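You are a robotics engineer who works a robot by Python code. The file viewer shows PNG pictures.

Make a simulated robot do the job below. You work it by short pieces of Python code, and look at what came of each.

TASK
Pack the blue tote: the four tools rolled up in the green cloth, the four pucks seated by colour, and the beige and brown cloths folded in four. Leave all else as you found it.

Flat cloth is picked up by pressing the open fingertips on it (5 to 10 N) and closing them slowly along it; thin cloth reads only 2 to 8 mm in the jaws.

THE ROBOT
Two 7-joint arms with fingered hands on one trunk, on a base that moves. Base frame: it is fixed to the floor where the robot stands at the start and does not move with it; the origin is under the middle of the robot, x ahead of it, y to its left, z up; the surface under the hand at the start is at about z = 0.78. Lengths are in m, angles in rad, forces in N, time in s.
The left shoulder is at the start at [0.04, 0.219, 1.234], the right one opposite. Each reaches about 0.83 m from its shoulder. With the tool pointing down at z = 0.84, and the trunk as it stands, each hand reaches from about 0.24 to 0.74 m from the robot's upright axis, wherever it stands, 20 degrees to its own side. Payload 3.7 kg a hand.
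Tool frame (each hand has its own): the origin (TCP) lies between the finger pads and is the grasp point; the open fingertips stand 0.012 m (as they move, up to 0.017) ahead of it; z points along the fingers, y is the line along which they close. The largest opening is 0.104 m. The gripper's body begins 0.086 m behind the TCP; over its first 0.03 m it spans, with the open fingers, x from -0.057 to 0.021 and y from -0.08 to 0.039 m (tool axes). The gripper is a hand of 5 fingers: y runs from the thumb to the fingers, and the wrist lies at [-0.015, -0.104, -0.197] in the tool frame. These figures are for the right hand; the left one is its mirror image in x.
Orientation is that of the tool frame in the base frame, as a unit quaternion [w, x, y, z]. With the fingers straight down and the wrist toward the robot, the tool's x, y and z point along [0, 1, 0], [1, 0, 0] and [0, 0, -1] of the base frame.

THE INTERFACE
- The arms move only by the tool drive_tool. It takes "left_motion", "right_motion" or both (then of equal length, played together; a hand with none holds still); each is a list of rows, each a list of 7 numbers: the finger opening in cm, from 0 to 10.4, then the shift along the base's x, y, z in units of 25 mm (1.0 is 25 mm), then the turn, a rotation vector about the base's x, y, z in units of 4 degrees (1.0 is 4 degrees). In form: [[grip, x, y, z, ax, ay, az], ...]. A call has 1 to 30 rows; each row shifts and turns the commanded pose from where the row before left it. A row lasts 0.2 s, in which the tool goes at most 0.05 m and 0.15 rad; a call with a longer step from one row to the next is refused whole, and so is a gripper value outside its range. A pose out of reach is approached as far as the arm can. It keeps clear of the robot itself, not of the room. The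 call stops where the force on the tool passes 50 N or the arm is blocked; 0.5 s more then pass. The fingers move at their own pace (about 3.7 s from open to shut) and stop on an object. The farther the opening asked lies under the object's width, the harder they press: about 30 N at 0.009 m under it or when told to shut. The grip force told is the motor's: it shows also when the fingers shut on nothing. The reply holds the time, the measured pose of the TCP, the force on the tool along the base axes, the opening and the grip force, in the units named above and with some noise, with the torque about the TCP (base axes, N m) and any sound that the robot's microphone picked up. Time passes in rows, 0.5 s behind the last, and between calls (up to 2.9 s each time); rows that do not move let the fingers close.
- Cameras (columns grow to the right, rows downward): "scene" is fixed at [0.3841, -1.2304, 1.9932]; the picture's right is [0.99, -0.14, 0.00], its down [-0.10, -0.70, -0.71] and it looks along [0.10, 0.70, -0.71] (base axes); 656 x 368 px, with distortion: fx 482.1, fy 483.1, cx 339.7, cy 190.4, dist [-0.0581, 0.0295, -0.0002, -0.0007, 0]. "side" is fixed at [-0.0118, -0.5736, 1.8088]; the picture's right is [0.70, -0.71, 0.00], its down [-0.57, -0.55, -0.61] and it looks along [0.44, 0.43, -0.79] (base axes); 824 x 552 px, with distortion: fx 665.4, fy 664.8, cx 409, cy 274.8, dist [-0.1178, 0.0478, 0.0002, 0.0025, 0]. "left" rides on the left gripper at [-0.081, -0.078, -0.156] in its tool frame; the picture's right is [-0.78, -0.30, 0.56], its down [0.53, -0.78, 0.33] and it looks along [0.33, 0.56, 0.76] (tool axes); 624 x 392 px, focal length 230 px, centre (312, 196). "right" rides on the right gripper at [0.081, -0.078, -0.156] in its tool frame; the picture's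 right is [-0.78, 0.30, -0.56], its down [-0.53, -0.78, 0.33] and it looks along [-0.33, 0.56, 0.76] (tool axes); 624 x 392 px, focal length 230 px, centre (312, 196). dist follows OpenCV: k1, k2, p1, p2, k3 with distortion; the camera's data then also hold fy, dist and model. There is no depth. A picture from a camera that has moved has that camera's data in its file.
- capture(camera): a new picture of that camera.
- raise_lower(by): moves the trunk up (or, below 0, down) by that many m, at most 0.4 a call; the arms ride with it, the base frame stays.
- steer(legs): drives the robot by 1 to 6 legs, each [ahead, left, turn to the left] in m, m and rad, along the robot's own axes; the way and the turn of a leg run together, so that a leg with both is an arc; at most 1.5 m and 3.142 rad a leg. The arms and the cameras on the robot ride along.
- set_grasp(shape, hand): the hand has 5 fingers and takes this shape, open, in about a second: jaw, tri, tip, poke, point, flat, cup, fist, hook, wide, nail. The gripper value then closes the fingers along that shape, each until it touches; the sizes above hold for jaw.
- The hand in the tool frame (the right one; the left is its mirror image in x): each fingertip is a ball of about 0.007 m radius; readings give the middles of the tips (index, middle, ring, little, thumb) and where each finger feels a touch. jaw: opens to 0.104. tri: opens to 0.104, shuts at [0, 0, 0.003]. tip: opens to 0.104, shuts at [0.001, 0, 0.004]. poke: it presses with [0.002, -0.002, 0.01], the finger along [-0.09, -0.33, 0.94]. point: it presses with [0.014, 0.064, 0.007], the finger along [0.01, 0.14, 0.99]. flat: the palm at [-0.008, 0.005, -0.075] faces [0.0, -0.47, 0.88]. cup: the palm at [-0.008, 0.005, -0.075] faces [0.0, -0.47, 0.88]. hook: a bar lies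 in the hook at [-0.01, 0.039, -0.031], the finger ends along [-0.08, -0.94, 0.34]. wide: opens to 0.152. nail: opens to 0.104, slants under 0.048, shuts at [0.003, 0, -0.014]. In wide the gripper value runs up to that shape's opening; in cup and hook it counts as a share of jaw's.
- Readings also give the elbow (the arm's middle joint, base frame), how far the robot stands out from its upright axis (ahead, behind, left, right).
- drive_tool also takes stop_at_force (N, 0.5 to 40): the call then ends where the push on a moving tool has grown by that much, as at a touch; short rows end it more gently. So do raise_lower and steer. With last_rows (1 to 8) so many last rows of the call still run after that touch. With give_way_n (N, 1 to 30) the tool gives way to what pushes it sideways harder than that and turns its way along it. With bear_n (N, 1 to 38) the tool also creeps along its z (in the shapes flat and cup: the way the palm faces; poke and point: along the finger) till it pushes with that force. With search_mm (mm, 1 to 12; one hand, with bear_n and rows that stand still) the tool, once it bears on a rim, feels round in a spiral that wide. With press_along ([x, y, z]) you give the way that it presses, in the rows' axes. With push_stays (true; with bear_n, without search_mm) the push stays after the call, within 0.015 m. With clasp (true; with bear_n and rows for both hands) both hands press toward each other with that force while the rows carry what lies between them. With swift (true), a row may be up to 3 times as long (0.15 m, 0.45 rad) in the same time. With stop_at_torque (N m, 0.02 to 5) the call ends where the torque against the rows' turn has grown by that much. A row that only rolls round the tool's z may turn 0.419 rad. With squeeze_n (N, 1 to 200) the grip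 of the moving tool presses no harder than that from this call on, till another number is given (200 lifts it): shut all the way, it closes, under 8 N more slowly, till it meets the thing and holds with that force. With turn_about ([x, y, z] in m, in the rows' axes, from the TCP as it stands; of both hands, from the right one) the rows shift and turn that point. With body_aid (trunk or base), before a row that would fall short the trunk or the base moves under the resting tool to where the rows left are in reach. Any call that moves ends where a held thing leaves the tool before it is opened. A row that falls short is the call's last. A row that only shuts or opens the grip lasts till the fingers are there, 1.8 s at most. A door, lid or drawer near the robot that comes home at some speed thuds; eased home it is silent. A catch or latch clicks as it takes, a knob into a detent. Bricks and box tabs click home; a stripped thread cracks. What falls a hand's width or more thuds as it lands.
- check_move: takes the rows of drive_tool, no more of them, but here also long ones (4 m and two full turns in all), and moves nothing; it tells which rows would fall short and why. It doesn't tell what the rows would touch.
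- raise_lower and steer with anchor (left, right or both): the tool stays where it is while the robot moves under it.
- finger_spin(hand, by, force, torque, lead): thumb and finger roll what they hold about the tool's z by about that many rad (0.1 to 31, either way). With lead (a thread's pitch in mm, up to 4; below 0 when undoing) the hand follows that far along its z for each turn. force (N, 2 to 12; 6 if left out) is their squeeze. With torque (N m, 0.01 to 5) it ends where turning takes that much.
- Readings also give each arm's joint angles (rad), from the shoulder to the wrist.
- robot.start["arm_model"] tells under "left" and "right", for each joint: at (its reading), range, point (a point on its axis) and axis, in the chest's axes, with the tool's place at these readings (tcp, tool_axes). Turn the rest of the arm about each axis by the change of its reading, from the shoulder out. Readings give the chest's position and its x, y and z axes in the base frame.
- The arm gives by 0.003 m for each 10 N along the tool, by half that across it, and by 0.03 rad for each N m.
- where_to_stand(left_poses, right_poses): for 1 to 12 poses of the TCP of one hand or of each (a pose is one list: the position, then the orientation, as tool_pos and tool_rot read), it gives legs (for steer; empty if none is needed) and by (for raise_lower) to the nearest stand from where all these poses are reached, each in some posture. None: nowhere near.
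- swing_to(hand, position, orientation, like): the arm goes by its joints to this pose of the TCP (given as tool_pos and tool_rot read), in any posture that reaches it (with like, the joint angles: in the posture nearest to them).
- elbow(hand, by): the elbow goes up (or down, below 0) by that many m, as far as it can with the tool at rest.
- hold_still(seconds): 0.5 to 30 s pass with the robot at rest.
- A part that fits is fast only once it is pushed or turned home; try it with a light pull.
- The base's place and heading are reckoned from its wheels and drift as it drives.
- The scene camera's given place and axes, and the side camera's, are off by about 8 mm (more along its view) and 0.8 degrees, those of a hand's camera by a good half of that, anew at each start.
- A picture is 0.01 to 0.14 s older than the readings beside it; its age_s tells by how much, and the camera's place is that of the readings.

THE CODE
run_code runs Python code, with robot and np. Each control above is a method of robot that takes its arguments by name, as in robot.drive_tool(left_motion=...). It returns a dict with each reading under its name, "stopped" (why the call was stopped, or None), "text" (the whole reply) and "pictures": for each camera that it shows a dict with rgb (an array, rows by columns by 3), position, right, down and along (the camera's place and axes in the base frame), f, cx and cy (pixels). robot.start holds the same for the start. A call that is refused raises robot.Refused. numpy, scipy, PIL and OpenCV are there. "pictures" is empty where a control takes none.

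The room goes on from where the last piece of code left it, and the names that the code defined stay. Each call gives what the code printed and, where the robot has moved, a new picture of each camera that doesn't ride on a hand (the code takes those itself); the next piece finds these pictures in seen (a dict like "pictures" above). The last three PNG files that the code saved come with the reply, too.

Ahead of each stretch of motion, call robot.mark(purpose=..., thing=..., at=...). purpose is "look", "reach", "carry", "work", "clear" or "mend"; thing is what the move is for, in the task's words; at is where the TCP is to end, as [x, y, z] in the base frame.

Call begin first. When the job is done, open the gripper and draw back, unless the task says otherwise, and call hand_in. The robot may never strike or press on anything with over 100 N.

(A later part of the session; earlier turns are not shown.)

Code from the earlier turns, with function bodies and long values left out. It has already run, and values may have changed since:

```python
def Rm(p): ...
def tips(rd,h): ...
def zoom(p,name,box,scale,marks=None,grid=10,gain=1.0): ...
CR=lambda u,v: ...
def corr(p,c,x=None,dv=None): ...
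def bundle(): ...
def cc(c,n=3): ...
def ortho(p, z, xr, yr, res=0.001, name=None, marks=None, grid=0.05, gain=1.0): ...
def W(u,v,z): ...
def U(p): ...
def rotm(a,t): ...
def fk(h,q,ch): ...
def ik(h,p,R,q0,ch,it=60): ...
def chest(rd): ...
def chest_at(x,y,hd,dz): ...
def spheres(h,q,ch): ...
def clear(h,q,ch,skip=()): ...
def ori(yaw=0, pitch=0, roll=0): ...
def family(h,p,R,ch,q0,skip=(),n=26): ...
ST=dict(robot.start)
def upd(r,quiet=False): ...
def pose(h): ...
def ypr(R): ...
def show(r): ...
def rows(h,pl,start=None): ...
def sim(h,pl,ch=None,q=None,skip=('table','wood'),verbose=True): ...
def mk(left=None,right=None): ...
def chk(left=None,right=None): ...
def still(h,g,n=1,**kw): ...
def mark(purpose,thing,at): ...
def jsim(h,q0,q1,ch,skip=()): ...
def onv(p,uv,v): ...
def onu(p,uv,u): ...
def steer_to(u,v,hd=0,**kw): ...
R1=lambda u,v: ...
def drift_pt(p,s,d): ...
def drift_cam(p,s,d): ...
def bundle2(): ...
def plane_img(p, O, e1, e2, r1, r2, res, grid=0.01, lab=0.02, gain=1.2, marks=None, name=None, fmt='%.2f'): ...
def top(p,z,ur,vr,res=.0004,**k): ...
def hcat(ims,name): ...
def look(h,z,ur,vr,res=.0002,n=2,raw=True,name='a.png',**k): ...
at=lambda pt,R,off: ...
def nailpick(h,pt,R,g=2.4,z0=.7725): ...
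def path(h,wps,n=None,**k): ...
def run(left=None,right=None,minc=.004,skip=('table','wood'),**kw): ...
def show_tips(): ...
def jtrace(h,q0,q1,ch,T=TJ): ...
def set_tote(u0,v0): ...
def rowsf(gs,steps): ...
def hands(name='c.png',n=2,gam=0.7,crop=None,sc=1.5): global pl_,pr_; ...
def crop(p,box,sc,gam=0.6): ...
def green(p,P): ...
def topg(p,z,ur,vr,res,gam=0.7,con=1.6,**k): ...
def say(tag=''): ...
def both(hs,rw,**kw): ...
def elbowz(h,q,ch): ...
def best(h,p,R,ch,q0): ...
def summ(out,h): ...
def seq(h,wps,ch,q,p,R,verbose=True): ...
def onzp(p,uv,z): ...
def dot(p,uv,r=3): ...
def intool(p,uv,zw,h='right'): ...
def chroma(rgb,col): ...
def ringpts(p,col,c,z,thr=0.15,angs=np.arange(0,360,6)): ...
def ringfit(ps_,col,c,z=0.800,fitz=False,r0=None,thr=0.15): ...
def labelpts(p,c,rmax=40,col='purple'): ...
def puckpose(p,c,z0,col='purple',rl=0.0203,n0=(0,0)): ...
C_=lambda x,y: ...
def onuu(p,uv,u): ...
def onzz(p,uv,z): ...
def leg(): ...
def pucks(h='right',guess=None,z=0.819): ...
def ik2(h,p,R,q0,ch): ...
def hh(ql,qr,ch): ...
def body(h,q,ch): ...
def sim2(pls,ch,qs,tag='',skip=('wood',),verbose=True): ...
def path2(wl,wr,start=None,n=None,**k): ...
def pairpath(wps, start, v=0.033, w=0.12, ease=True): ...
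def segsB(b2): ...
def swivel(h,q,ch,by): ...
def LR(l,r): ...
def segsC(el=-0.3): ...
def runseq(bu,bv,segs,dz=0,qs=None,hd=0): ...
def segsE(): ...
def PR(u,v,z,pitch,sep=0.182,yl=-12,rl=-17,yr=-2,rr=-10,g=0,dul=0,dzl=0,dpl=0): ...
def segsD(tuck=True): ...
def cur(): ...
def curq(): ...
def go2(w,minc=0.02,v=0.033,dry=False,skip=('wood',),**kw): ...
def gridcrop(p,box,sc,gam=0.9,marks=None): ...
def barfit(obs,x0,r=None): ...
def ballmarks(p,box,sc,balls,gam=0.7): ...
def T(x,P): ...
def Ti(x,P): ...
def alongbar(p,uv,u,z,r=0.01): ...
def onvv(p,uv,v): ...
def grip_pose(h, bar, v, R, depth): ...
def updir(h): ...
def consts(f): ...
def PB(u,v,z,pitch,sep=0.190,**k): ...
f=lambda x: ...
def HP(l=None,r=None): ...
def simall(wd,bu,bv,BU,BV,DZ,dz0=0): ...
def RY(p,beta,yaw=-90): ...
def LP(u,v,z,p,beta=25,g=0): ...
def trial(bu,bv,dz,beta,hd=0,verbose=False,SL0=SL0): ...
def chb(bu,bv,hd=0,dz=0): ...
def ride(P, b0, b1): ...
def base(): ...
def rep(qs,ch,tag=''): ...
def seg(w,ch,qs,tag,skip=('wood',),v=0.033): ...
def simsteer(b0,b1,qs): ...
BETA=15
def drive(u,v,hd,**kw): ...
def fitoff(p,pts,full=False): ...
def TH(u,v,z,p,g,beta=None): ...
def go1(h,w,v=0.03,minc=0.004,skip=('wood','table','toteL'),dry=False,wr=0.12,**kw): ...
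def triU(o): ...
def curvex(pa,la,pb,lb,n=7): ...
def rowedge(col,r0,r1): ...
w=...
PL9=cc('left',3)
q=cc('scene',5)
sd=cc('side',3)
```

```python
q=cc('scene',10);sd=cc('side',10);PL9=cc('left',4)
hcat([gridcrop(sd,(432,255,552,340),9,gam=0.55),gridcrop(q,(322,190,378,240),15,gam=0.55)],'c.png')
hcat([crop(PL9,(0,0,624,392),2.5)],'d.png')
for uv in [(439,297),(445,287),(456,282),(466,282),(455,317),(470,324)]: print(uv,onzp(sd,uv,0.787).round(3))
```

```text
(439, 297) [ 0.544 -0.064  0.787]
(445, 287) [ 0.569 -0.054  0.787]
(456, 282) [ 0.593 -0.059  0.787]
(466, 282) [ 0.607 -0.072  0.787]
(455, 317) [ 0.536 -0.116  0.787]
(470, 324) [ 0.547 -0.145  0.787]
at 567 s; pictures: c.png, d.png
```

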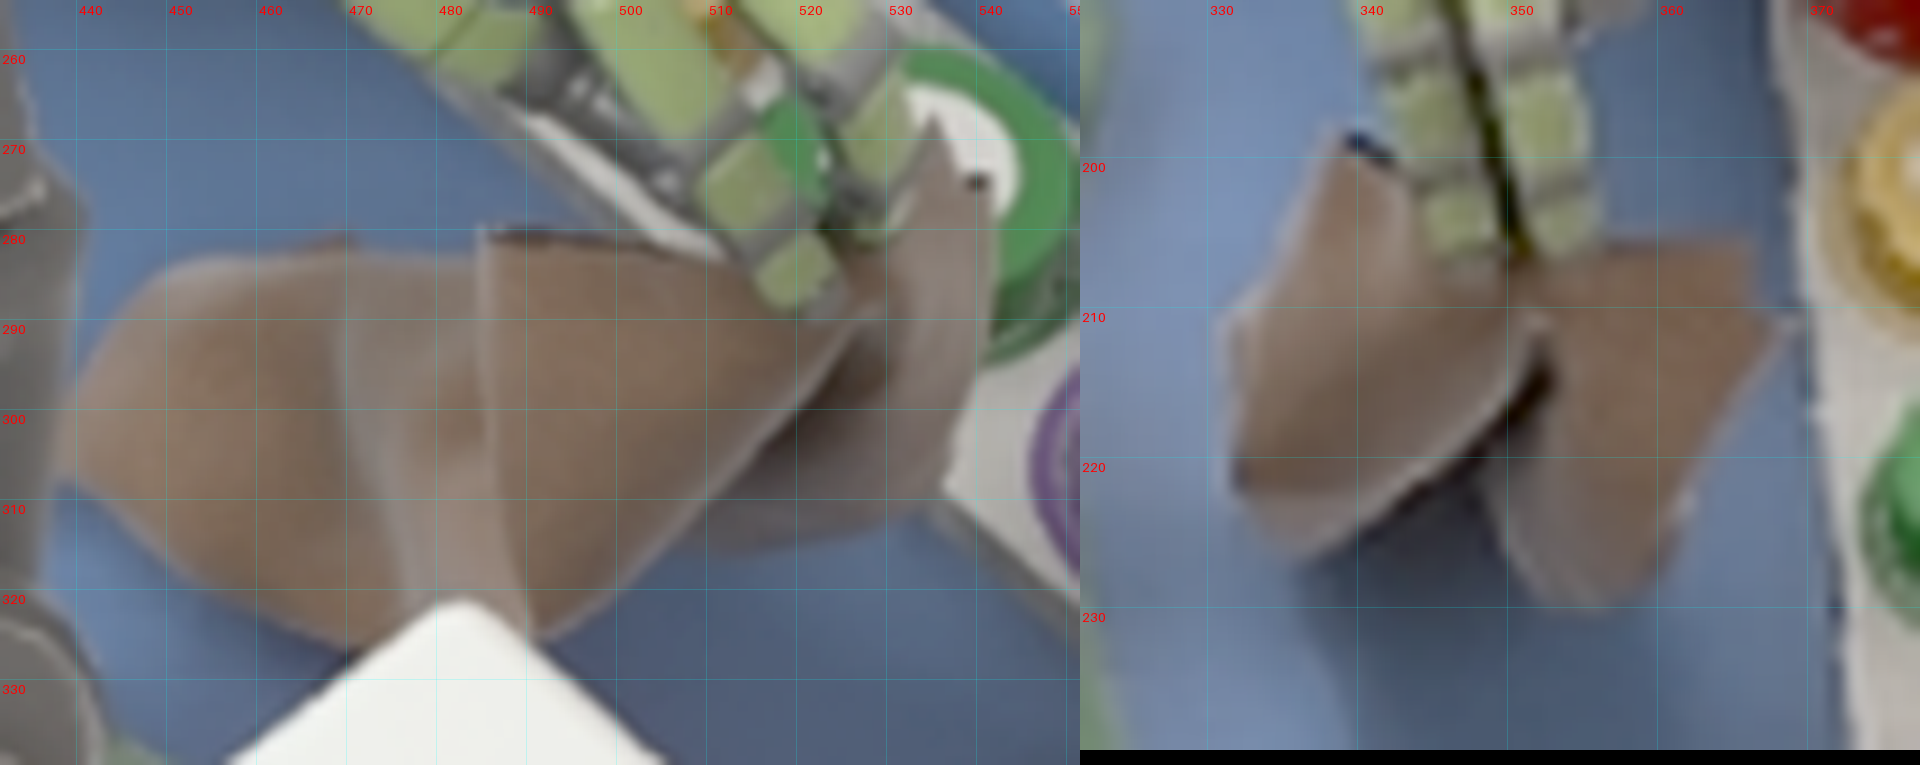

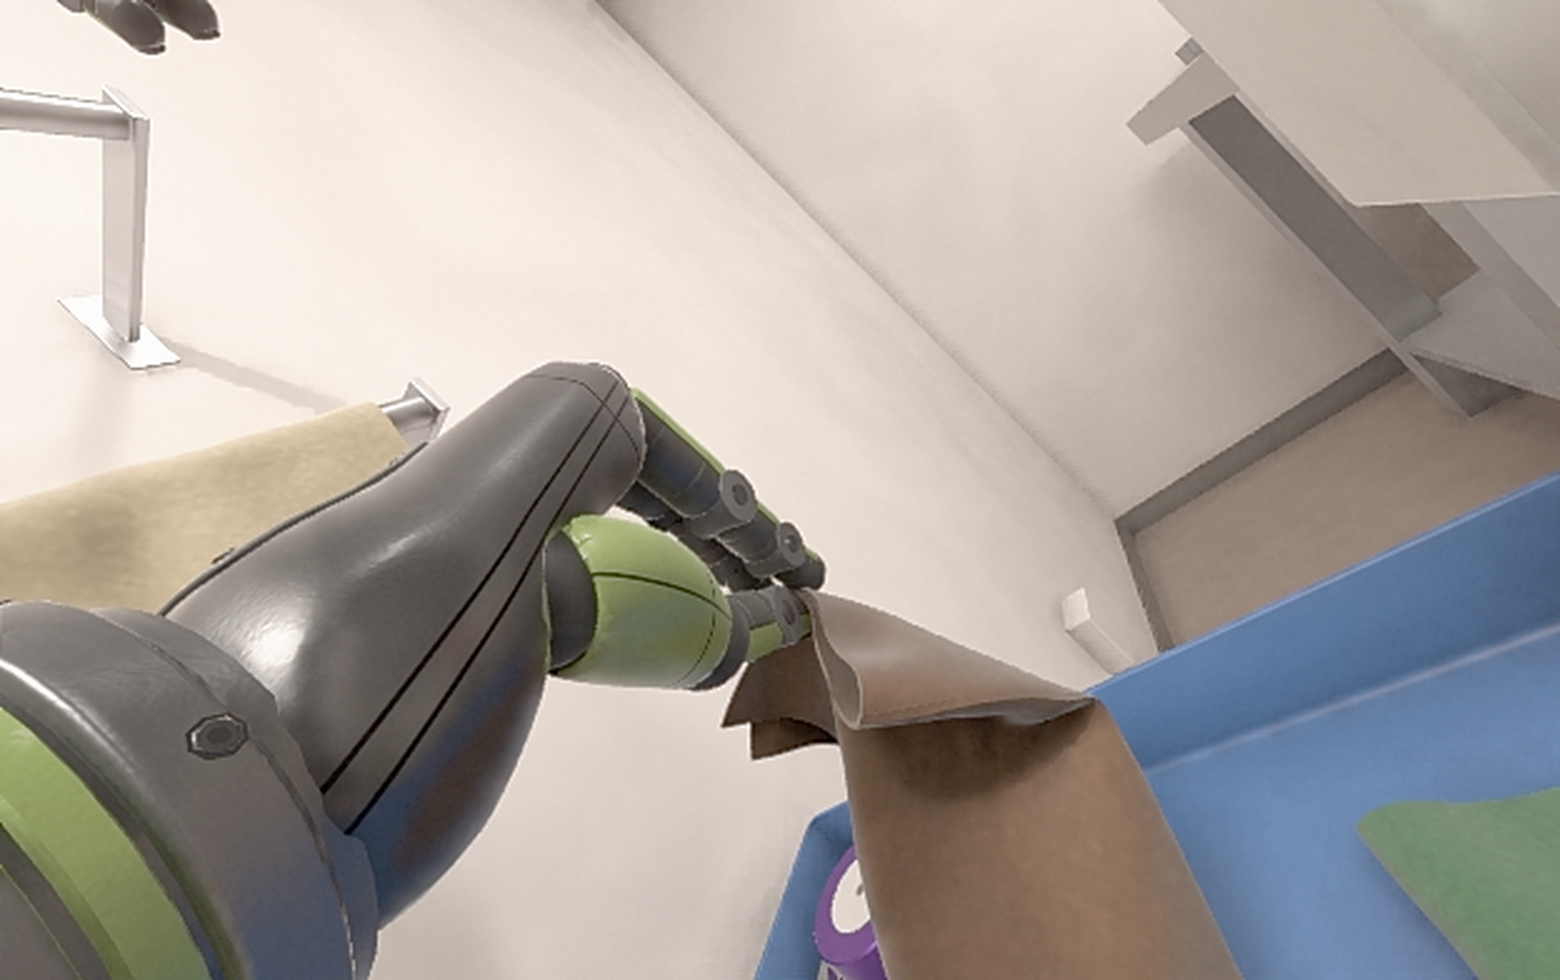

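```python
S2=[(0.577,-0.195,0.995,52),(0.577,-0.205,1.028,58),(0.577,-0.195,1.0,55),(0.577,-0.16,0.95,52),(0.577,-0.11,0.895,50),(0.577,-0.075,0.865,48),
    (0.577,-0.12,0.88,36),(0.577,-0.175,0.855,24),(0.577,-0.215,0.812,16),(0.577,-0.24,0.835,16)]
def tr2(B,dz=0,S=S2,beta=BETA):
    ch=chb(*B,dz); qs=curq()
    print(B,dz); return seg([{'left':LP(*x,beta)} for x in S],ch,qs,'S2')
b=base()
tr2(b)
tr2((0.11,0.10,-13))
tr2((0.12,0.11,-16))
tr2(b,-0.08)
```

```text
(0.08263415444390296, 0.11201109998273028, -10.14135297381557) 0
S2 19 hh (0.095, 'cam', 'elbow', 3)
     l (-0.021, 'shelf', 'upper', 13) err 0.079 body 0.096 lim 0.13 elb [0.41 0.22 1.1 ] [ 1.12 -0.2  -1.78  0.74 -1.61  0.27  2.59]
     r (0.056, 'switch', 'upper', 0) err 0.000 body 0.143 lim 0.17 elb [ 0.34 -0.2   1.04] [ 0.84  0.22 -0.14  2.27 -0.22 -1.84  0.08]
(0.11, 0.1, -13) 0
S2 20 hh (0.091, 'cam', 'upper', 19)
     l (-0.049, 'shelf', 'upper', 15) err 0.001 body 0.107 lim 0.10 elb [0.42 0.17 1.08] [ 1.04 -0.27 -1.57  0.71 -1.75  0.35  2.5 ]
     r (0.04, 'switch', 'upper', 0) err 0.000 body 0.143 lim 0.17 elb [ 0.35 -0.22  1.04] [ 0.84  0.22 -0.14  2.27 -0.22 -1.84  0.08]
(0.12, 0.11, -16) 0
S2 20 hh (0.097, 'cam', 'upper', 19)
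     l (-0.06, 'shelf', 'upper', 14) err 0.000 body 0.111 lim 0.07 elb [0.46 0.14 1.16] [ 1.34 -0.33 -2.3   0.79 -0.2   0.01  1.79]
     r (0.037, 'switch', 'upper', 0) err 0.000 body 0.143 lim 0.17 elb [ 0.34 -0.23  1.04] [ 0.84  0.22 -0.14  2.27 -0.22 -1.84  0.08]
(0.08263415444390296, 0.11201109998273028, -10.14135297381557) -0.08
S2 22 hh (0.056, 'cam', 'upper', 20)
     l (-0.035, 'shelf', 'upper', 16) err 0.025 body 0.115 lim 0.03 elb [0.42 0.19 1.07] [ 1.28 -0.29 -1.74  0.75 -1.51  0.37  2.6 ]
     r (0.035, 'switch', 'upper', 0) err 0.000 body 0.143 lim 0.17 elb [ 0.34 -0.2   0.96] [ 0.84  0.22 -0.14  2.27 -0.22 -1.84  0.08]
at 567 s; pictures: none, as the robot has not moved
```

```python
S2=[(0.577,-0.195,0.995,52),(0.577,-0.205,1.028,58),(0.577,-0.195,1.0,55),(0.577,-0.16,0.95,52),(0.577,-0.11,0.895,50),(0.577,-0.075,0.865,48),
    (0.577,-0.12,0.875,44),(0.577,-0.175,0.85,41),(0.577,-0.21,0.81,40),(0.577,-0.24,0.835,40)]
tr2(b,0,S2); tr2(b,-0.04,S2); tr2(b,-0.07,S2); tr2((0.11,0.10,-12),0,S2); tr2((0.11,0.11,-12),-0.04,S2)
```

```text
(0.08263415444390296, 0.11201109998273028, -10.14135297381557) 0
S2 19 hh (0.095, 'cam', 'elbow', 3)
     l (0.029, 'toteN', 'cam', 15) err 0.035 body 0.081 lim 0.21 elb [0.38 0.22 1.04] [ 0.9  -0.19 -1.5   0.7  -0.07  0.27  0.76]
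     r (0.056, 'switch', 'upper', 0) err 0.000 body 0.143 lim 0.17 elb [ 0.34 -0.2   1.04] [ 0.84  0.22 -0.14  2.27 -0.22 -1.84  0.08]
(0.08263415444390296, 0.11201109998273028, -10.14135297381557) -0.04
S2 20 hh (0.084, 'cam', 'elbow', 4)
     l (0.03, 'toteN', 'cam', 16) err 0.016 body 0.086 lim 0.20 elb [0.39 0.22 1.03] [ 0.99 -0.2  -1.57  0.72 -0.    0.26  0.82]
     r (0.039, 'switch', 'upper', 0) err 0.000 body 0.143 lim 0.17 elb [ 0.34 -0.2   1.  ] [ 0.84  0.22 -0.14  2.27 -0.22 -1.84  0.08]
(0.08263415444390296, 0.11201109998273028, -10.14135297381557) -0.07
S2 21 hh (0.075, 'cam', 'elbow', 5)
     l (0.031, 'toteL', 'wrist', 16) err 0.005 body 0.101 lim 0.18 elb [0.4  0.21 1.01] [ 1.05 -0.22 -1.57  0.72 -0.1   0.25  0.97]
     r (0.035, 'switch', 'upper', 0) err 0.000 body 0.143 lim 0.17 elb [ 0.34 -0.2   0.97] [ 0.84  0.22 -0.14  2.27 -0.22 -1.84  0.08]
(0.11, 0.1, -12) 0
S2 19 hh (0.105, 'cam', 'upper', 0)
     l (0.018, 'shelf', 'upper', 0) err 0.008 body 0.067 lim 0.23 elb [0.41 0.21 1.04] [ 0.9  -0.17 -1.57  0.73  0.17  0.27  0.58]
     r (0.044, 'switch', 'upper', 0) err 0.000 body 0.143 lim 0.17 elb [ 0.35 -0.22  1.04] [ 0.84  0.22 -0.14  2.27 -0.22 -1.84  0.08]
(0.11, 0.11, -12) -0.04
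S2 20 hh (0.087, 'cam', 'elbow', 4)
     l (0.028, 'shelf', 'upper', 3) err 0.004 body 0.074 lim 0.22 elb [0.42 0.21 1.02] [ 0.98 -0.18 -1.59  0.78  0.16  0.21  0.67]
     r (0.033, 'switch', 'upper', 0) err 0.000 body 0.143 lim 0.17 elb [ 0.35 -0.21  1.  ] [ 0.84  0.22 -0.14  2.27 -0.22 -1.84  0.08]
at 567 s; pictures: none, as the robot has not moved
```

```python
w=[LP(0.577,-0.197,0.99,52,BETA),LP(0.577,-0.195,1.018,56,BETA),LP(0.577,-0.212,1.032,58,BETA)]
mark('mend','brown cloth',w[-1][0])
go1('left',w,v=0.009,skip=('wood',),minc=0.015)
say()
PL9=cc('left',3);q=cc('scene',5);sd=cc('side',3)
hcat([crop(PL9,(150,100,624,392),1.6),gridcrop(q,(300,160,400,270),6,gam=0.6),gridcrop(sd,(450,210,600,380),4,gam=0.6)],'c.png')
```

```text
sim 12 hh (0.091, 'cam', 'elbow', 11)
     l (0.037, 'shelf', 'upper', 0) err 0.000 body 0.107 lim 0.33 elb [0.39 0.26 1.05] [ 0.91 -0.06 -1.15  1.1  -0.57  0.27  1.24]
     r (0.052, 'switch', 'upper', 0) err 0.000 body 0.142 lim 0.18 elb [ 0.34 -0.2   1.04] [ 0.84  0.22 -0.13  2.26 -0.21 -1.83  0.08]
t 569.2 stopped: None | base [0.0908, 0.1055, -0.177] chest z 1.233
  left uvz [ 0.5768 -0.2125  1.032 ] ypr [-89.9  57.7  14.8] F [-0.1, -0.3, -0.6] w 0.0 gf 13.3 elb [0.4  0.27 1.05] q [ 0.94 -0.04 -1.19  1.13 -0.46  0.24  1.18] (0.037, 'shelf', 'elbow')
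  right uvz [ 0.5682 -0.2201  1.2336] ypr [-15.9  38.1 -12.2] F [0.2, -0.4, -0.6] w 0.0366 gf 0.0 elb [ 0.34 -0.2   1.04] q [ 0.84  0.22 -0.14  2.27 -0.22 -1.84  0.08] (0.053, 'switch', 'upper')
   {"left joints allow a turn about the tool's z of": [3.665, -0.873], 'stops so far': '1, the hardest at 52 N'}
 left w 0.0 gf 13.3 [[-0.0083, 0.0017, 0.0039], [0.0096, 0.0034, 0.0044], [0.0009, -0.0083, 0.0039]]
 right w 0.0366 gf 0.0 [[0.0095, 0.0261, 0.004], [-0.0099, 0.0258, 0.0035], [0.0003, -0.0262, 0.003]]
at 571 s; pictures: scene, side, c.png
```

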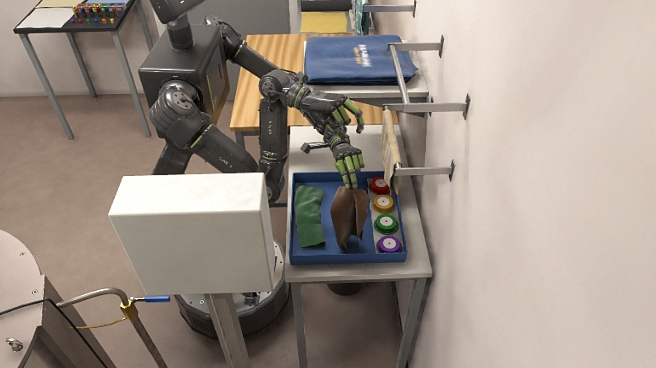

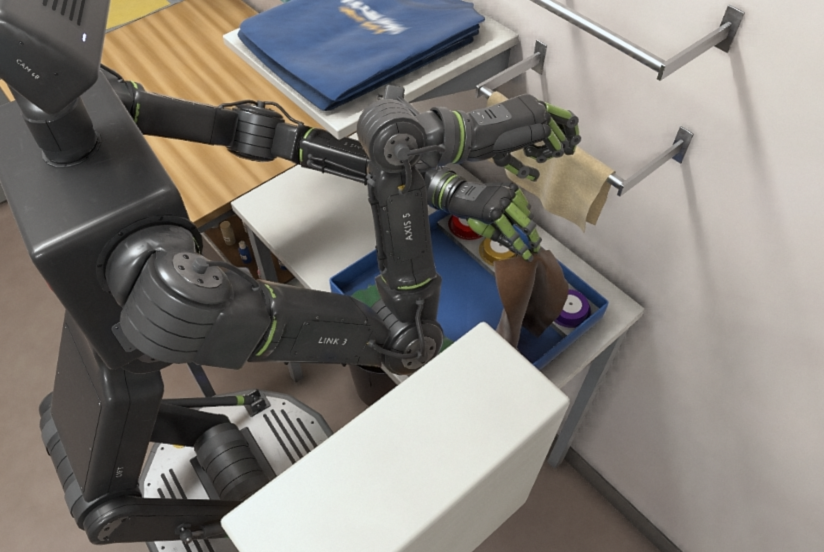

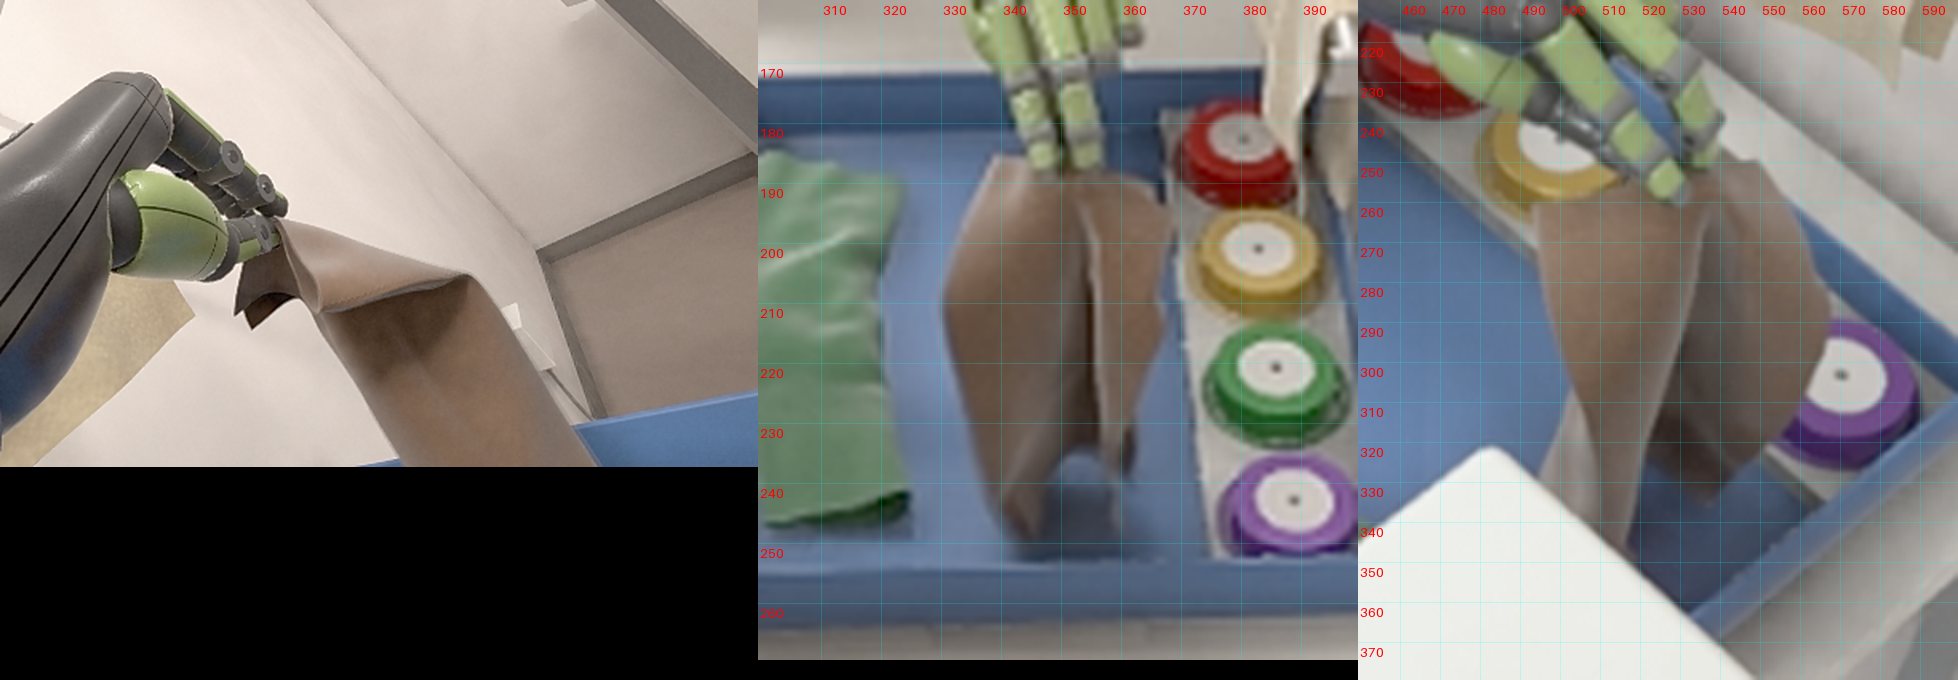

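```python
w=[LP(0.577,-0.205,1.012,57,BETA),LP(0.577,-0.183,0.990,55,BETA),LP(0.577,-0.155,0.966,53,BETA),LP(0.577,-0.122,0.938,52,BETA)]
mark('work','brown cloth',w[-1][0])
go1('left',w,v=0.008,skip=('wood',),minc=0.015)
def look3(qb=(300,160,400,270),sb=(450,210,600,380),name='c.png'):
    global PL9,q,sd
    PL9=cc('left',3);q=cc('scene',6);sd=cc('side',4)
    hcat([crop(PL9,(150,100,624,392),1.5),gridcrop(q,qb,600/(qb[2]-qb[0]),gam=0.6),gridcrop(sd,sb,640/(sb[2]-sb[0]),gam=0.6)],name)
look3()
```

```text
sim 21 hh (0.091, 'cam', 'elbow', 0)
     l (0.037, 'shelf', 'elbow', 0) err 0.000 body 0.106 lim 0.35 elb [0.38 0.34 1.02] [ 0.8   0.17 -1.2   1.2  -0.49  0.35  1.11]
     r (0.052, 'switch', 'upper', 0) err 0.000 body 0.142 lim 0.18 elb [ 0.34 -0.2   1.04] [ 0.84  0.22 -0.13  2.26 -0.21 -1.83  0.08]
t 575.7 stopped: None | base [0.0908, 0.1055, -0.177] chest z 1.2329
  left uvz [ 0.5777 -0.1213  0.9388] ypr [-90.2  52.1  15.5] F [-0.2, -0.6, -0.3] w 0.0 gf 13.0 elb [0.39 0.34 1.03] q [ 0.85  0.2  -1.28  1.22 -0.28  0.32  0.96] (0.064, 'beige', 'knuckle')
  right uvz [ 0.5683 -0.2196  1.2338] ypr [-15.7  38.1 -12.3] F [0.4, 0.0, -0.4] w 0.0366 gf 0.1 elb [ 0.34 -0.2   1.04] q [ 0.84  0.22 -0.14  2.27 -0.21 -1.84  0.08] (0.054, 'switch', 'upper')
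   {"left joints allow a turn about the tool's z of": [4.538, -1.222], 'stops so far': '1, the hardest at 52 N'}
at 576 s; pictures: scene, side, c.png
```

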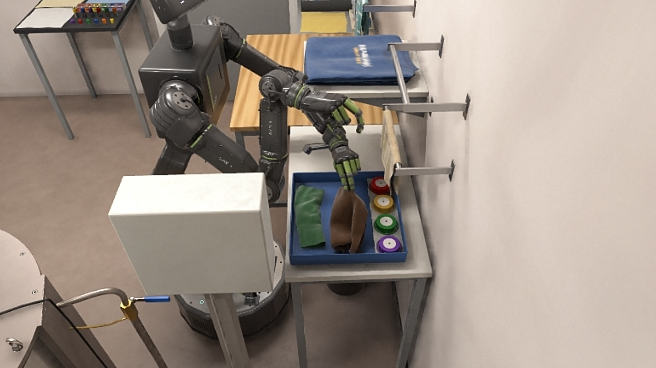

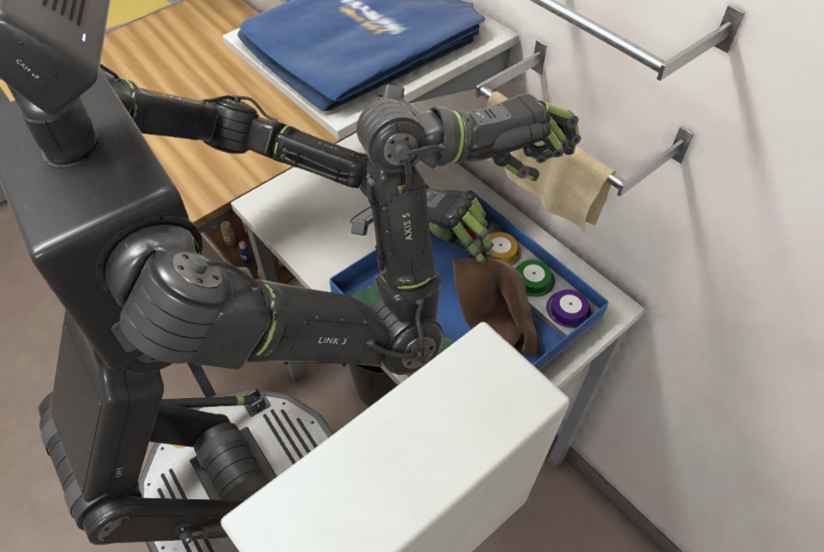

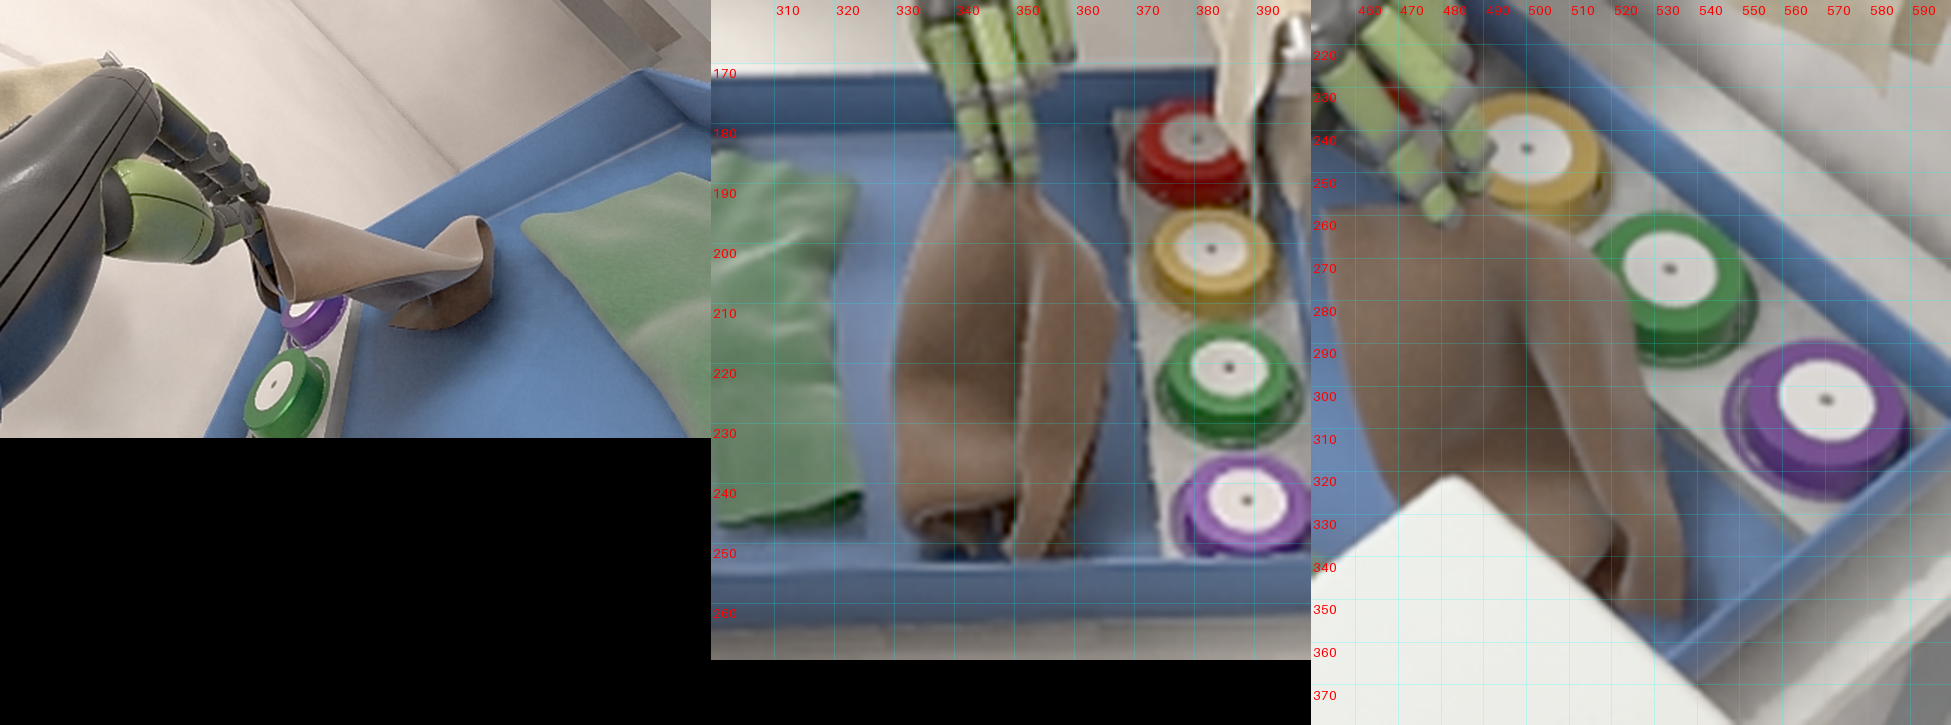

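```python
q=cc('scene',14);sd=cc('side',10);PL9=cc('left',5)
hcat([gridcrop(sd,(448,245,552,365),8.5,gam=0.5),gridcrop(q,(322,182,378,258),13.5,gam=0.5)],'c.png')
hcat([crop(PL9,(290,190,520,350),6)],'d.png')
```

```text
at 576 s; pictures: c.png, d.png
```

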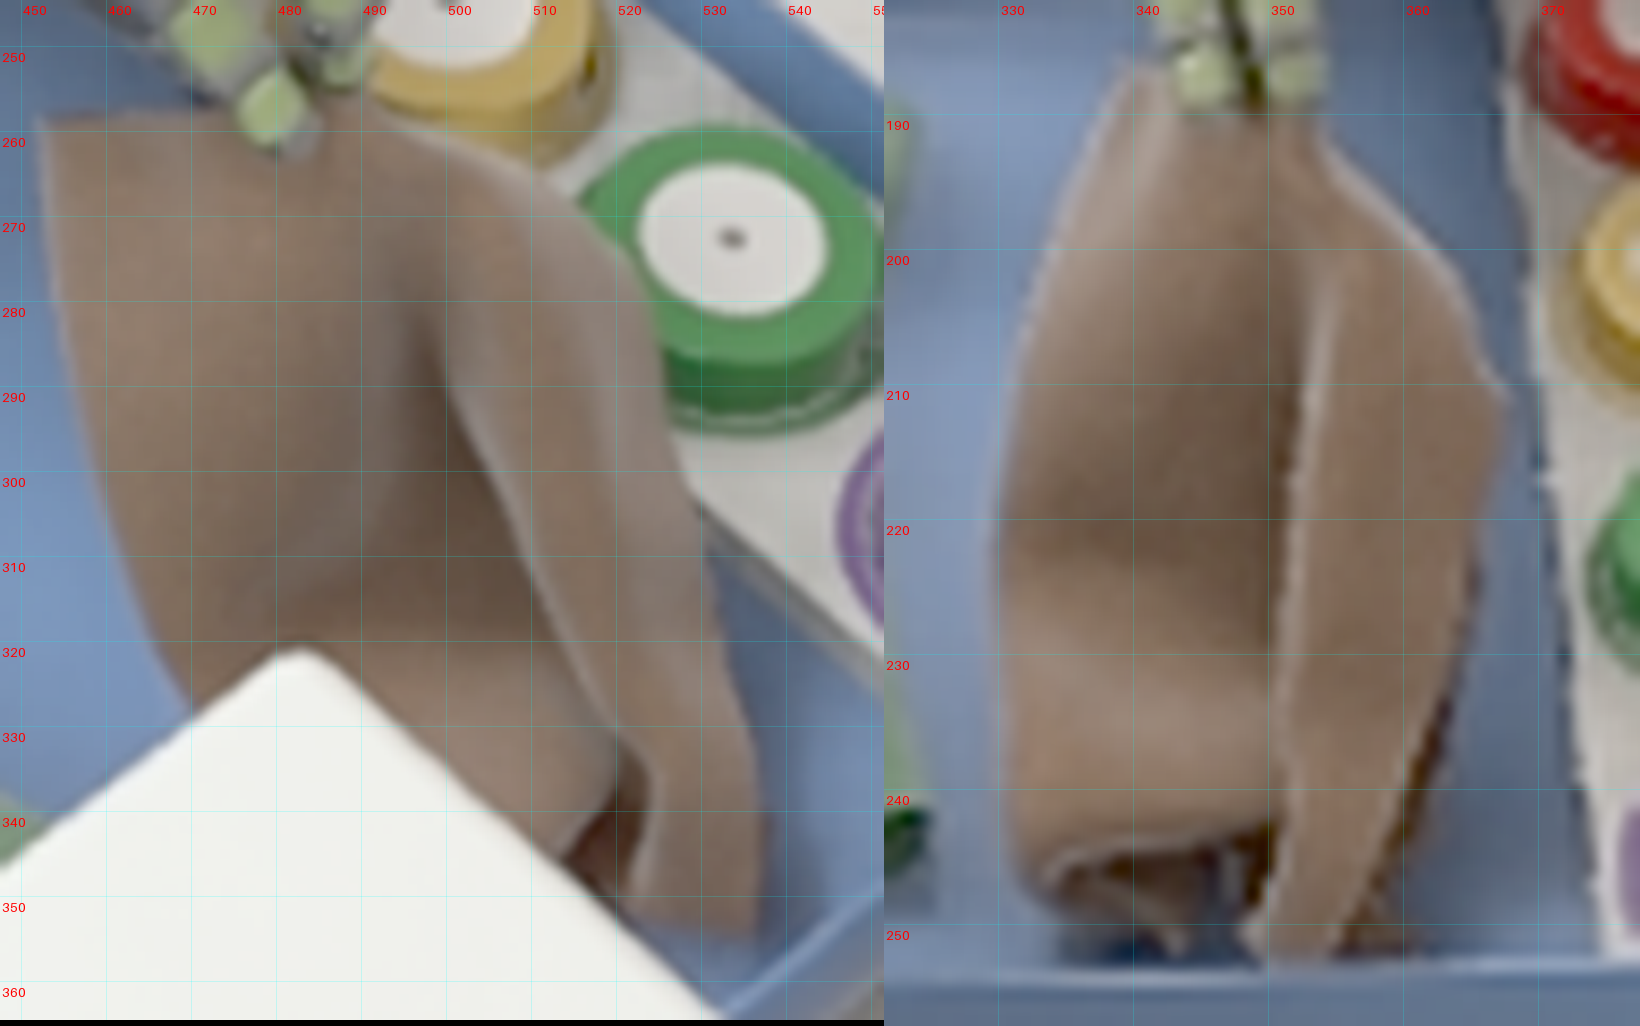

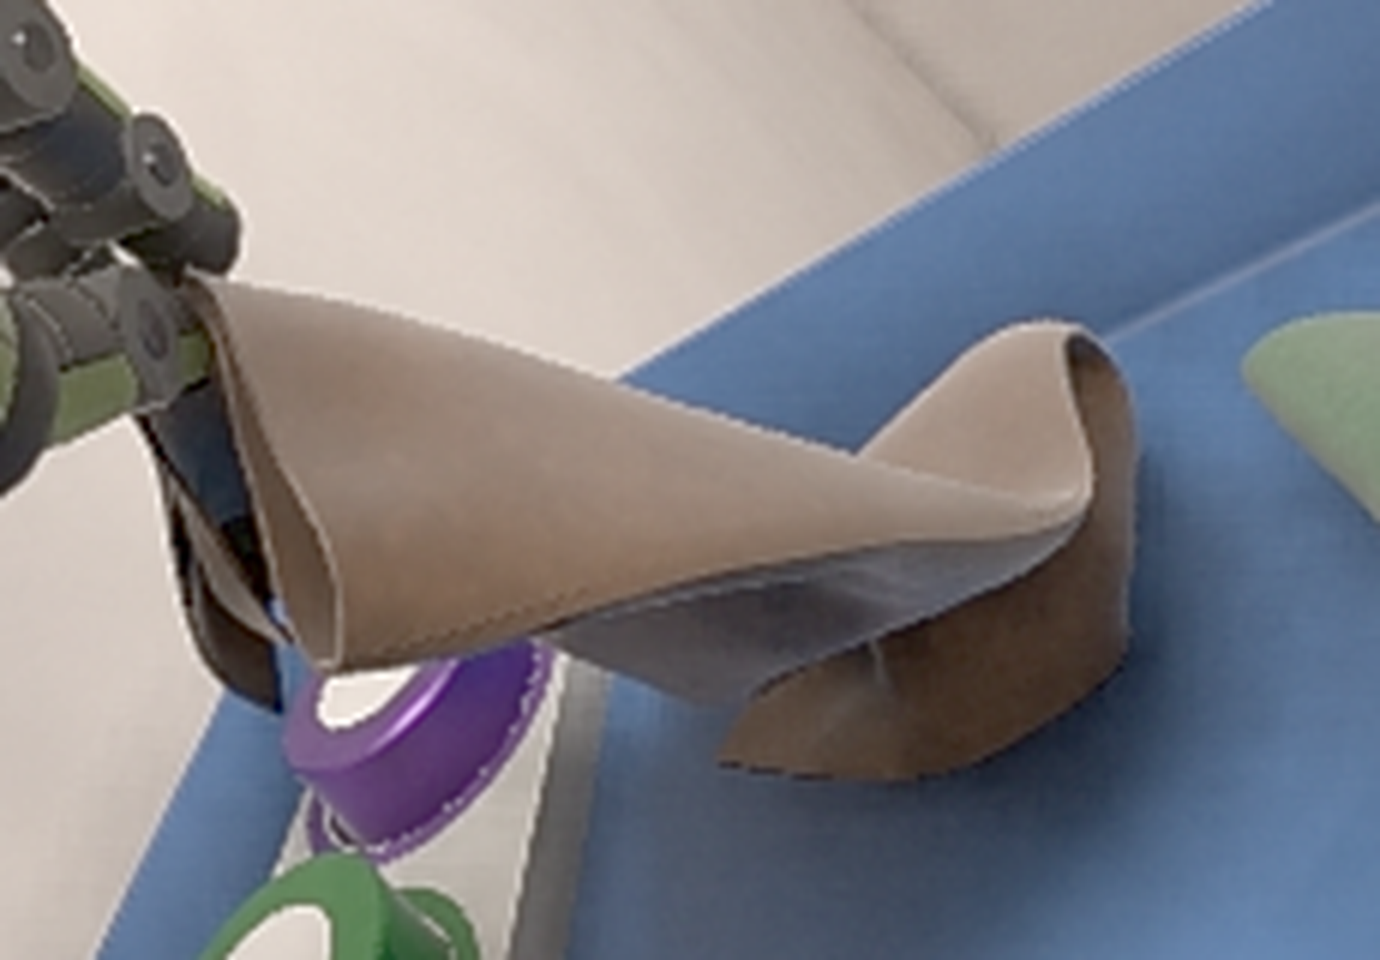

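```python
w=[LP(0.577,-0.085,0.915,51,BETA),LP(0.577,-0.045,0.885,50,BETA),LP(0.577,-0.008,0.858,48,BETA)]
mark('mend','brown cloth',w[-1][0])
go1('left',w,v=0.009,skip=('wood',),minc=0.008)
look3((300,160,400,270),(420,210,580,380))
```

```text
sim 20 hh (0.17, 'knuckle', 'elbow', 0)
     l (0.04, 'toteL', 'hand', 18) err 0.000 body 0.125 lim 0.59 elb [0.36 0.41 1.01] [ 0.72  0.4  -1.24  1.21 -0.28  0.52  0.88]
     r (0.052, 'switch', 'upper', 0) err 0.000 body 0.142 lim 0.18 elb [ 0.33 -0.2   1.04] [ 0.84  0.22 -0.13  2.26 -0.21 -1.83  0.08]
t 580.8 stopped: None | base [0.0908, 0.1055, -0.177] chest z 1.2328
  left uvz [ 0.5762 -0.0088  0.8574] ypr [-89.7  47.8  14.6] F [0.3, 0.0, 0.2] w 0.0 gf 12.9 elb [0.36 0.41 1.01] q [ 0.72  0.41 -1.25  1.23 -0.28  0.51  0.88] (0.041, 'toteL', 'hand')
  right uvz [ 0.5684 -0.219   1.2339] ypr [-15.8  38.2 -12.5] F [0.3, 0.0, -0.4] w 0.0366 gf 0.0 elb [ 0.34 -0.2   1.04] q [ 0.84  0.22 -0.14  2.27 -0.21 -1.84  0.08] (0.054, 'switch', 'upper')
   {"left joints allow a turn about the tool's z of": [4.189, -1.745], 'stops so far': '1, the hardest at 52 N'}
at 581 s; pictures: scene, side, c.png
```

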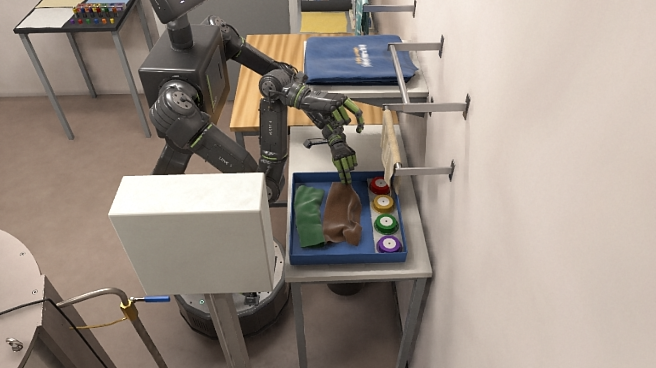

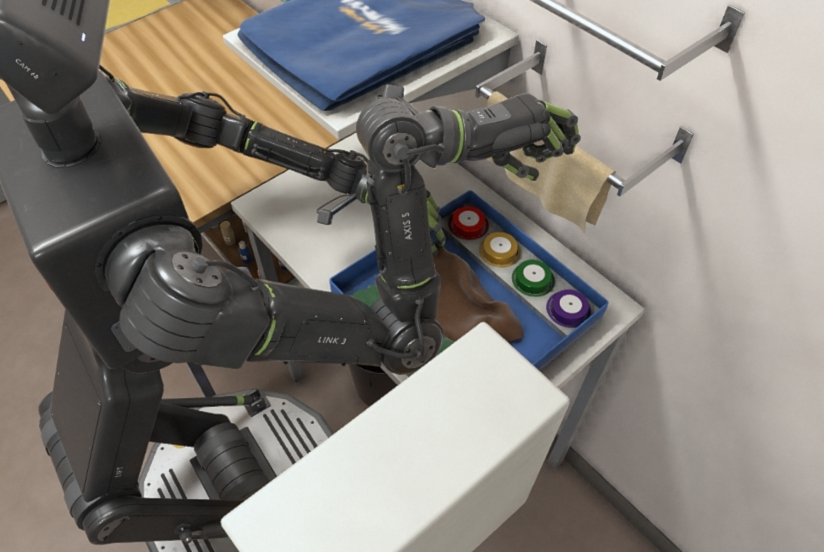

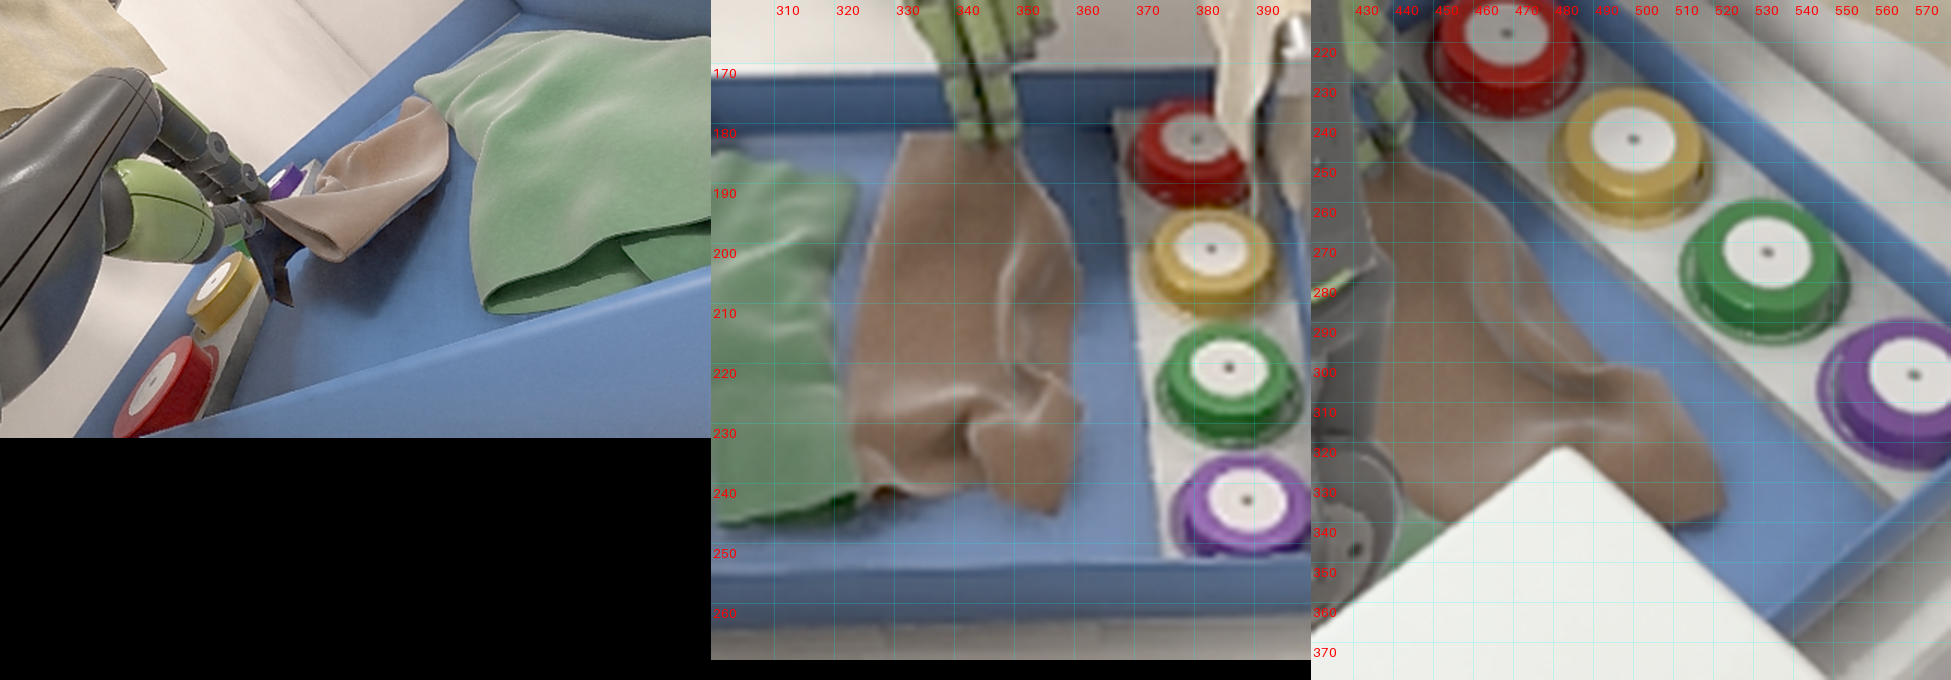

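```python
q=cc('scene',14);sd=cc('side',10);PL9=cc('left',5)
hcat([gridcrop(sd,(420,240,535,350),9,gam=0.5),gridcrop(q,(316,176,372,252),13.5,gam=0.5)],'c.png')
hcat([crop(PL9,(295,150,470,320),6)],'d.png')
a=top(sd,0.790,(0.47,0.68),(-0.28,0.04),0.0004); b=top(q,0.790,(0.47,0.68),(-0.28,0.04),0.0004)
hcat([a,b],'e.png')
```

```text
at 581 s; pictures: c.png, d.png, e.png
```

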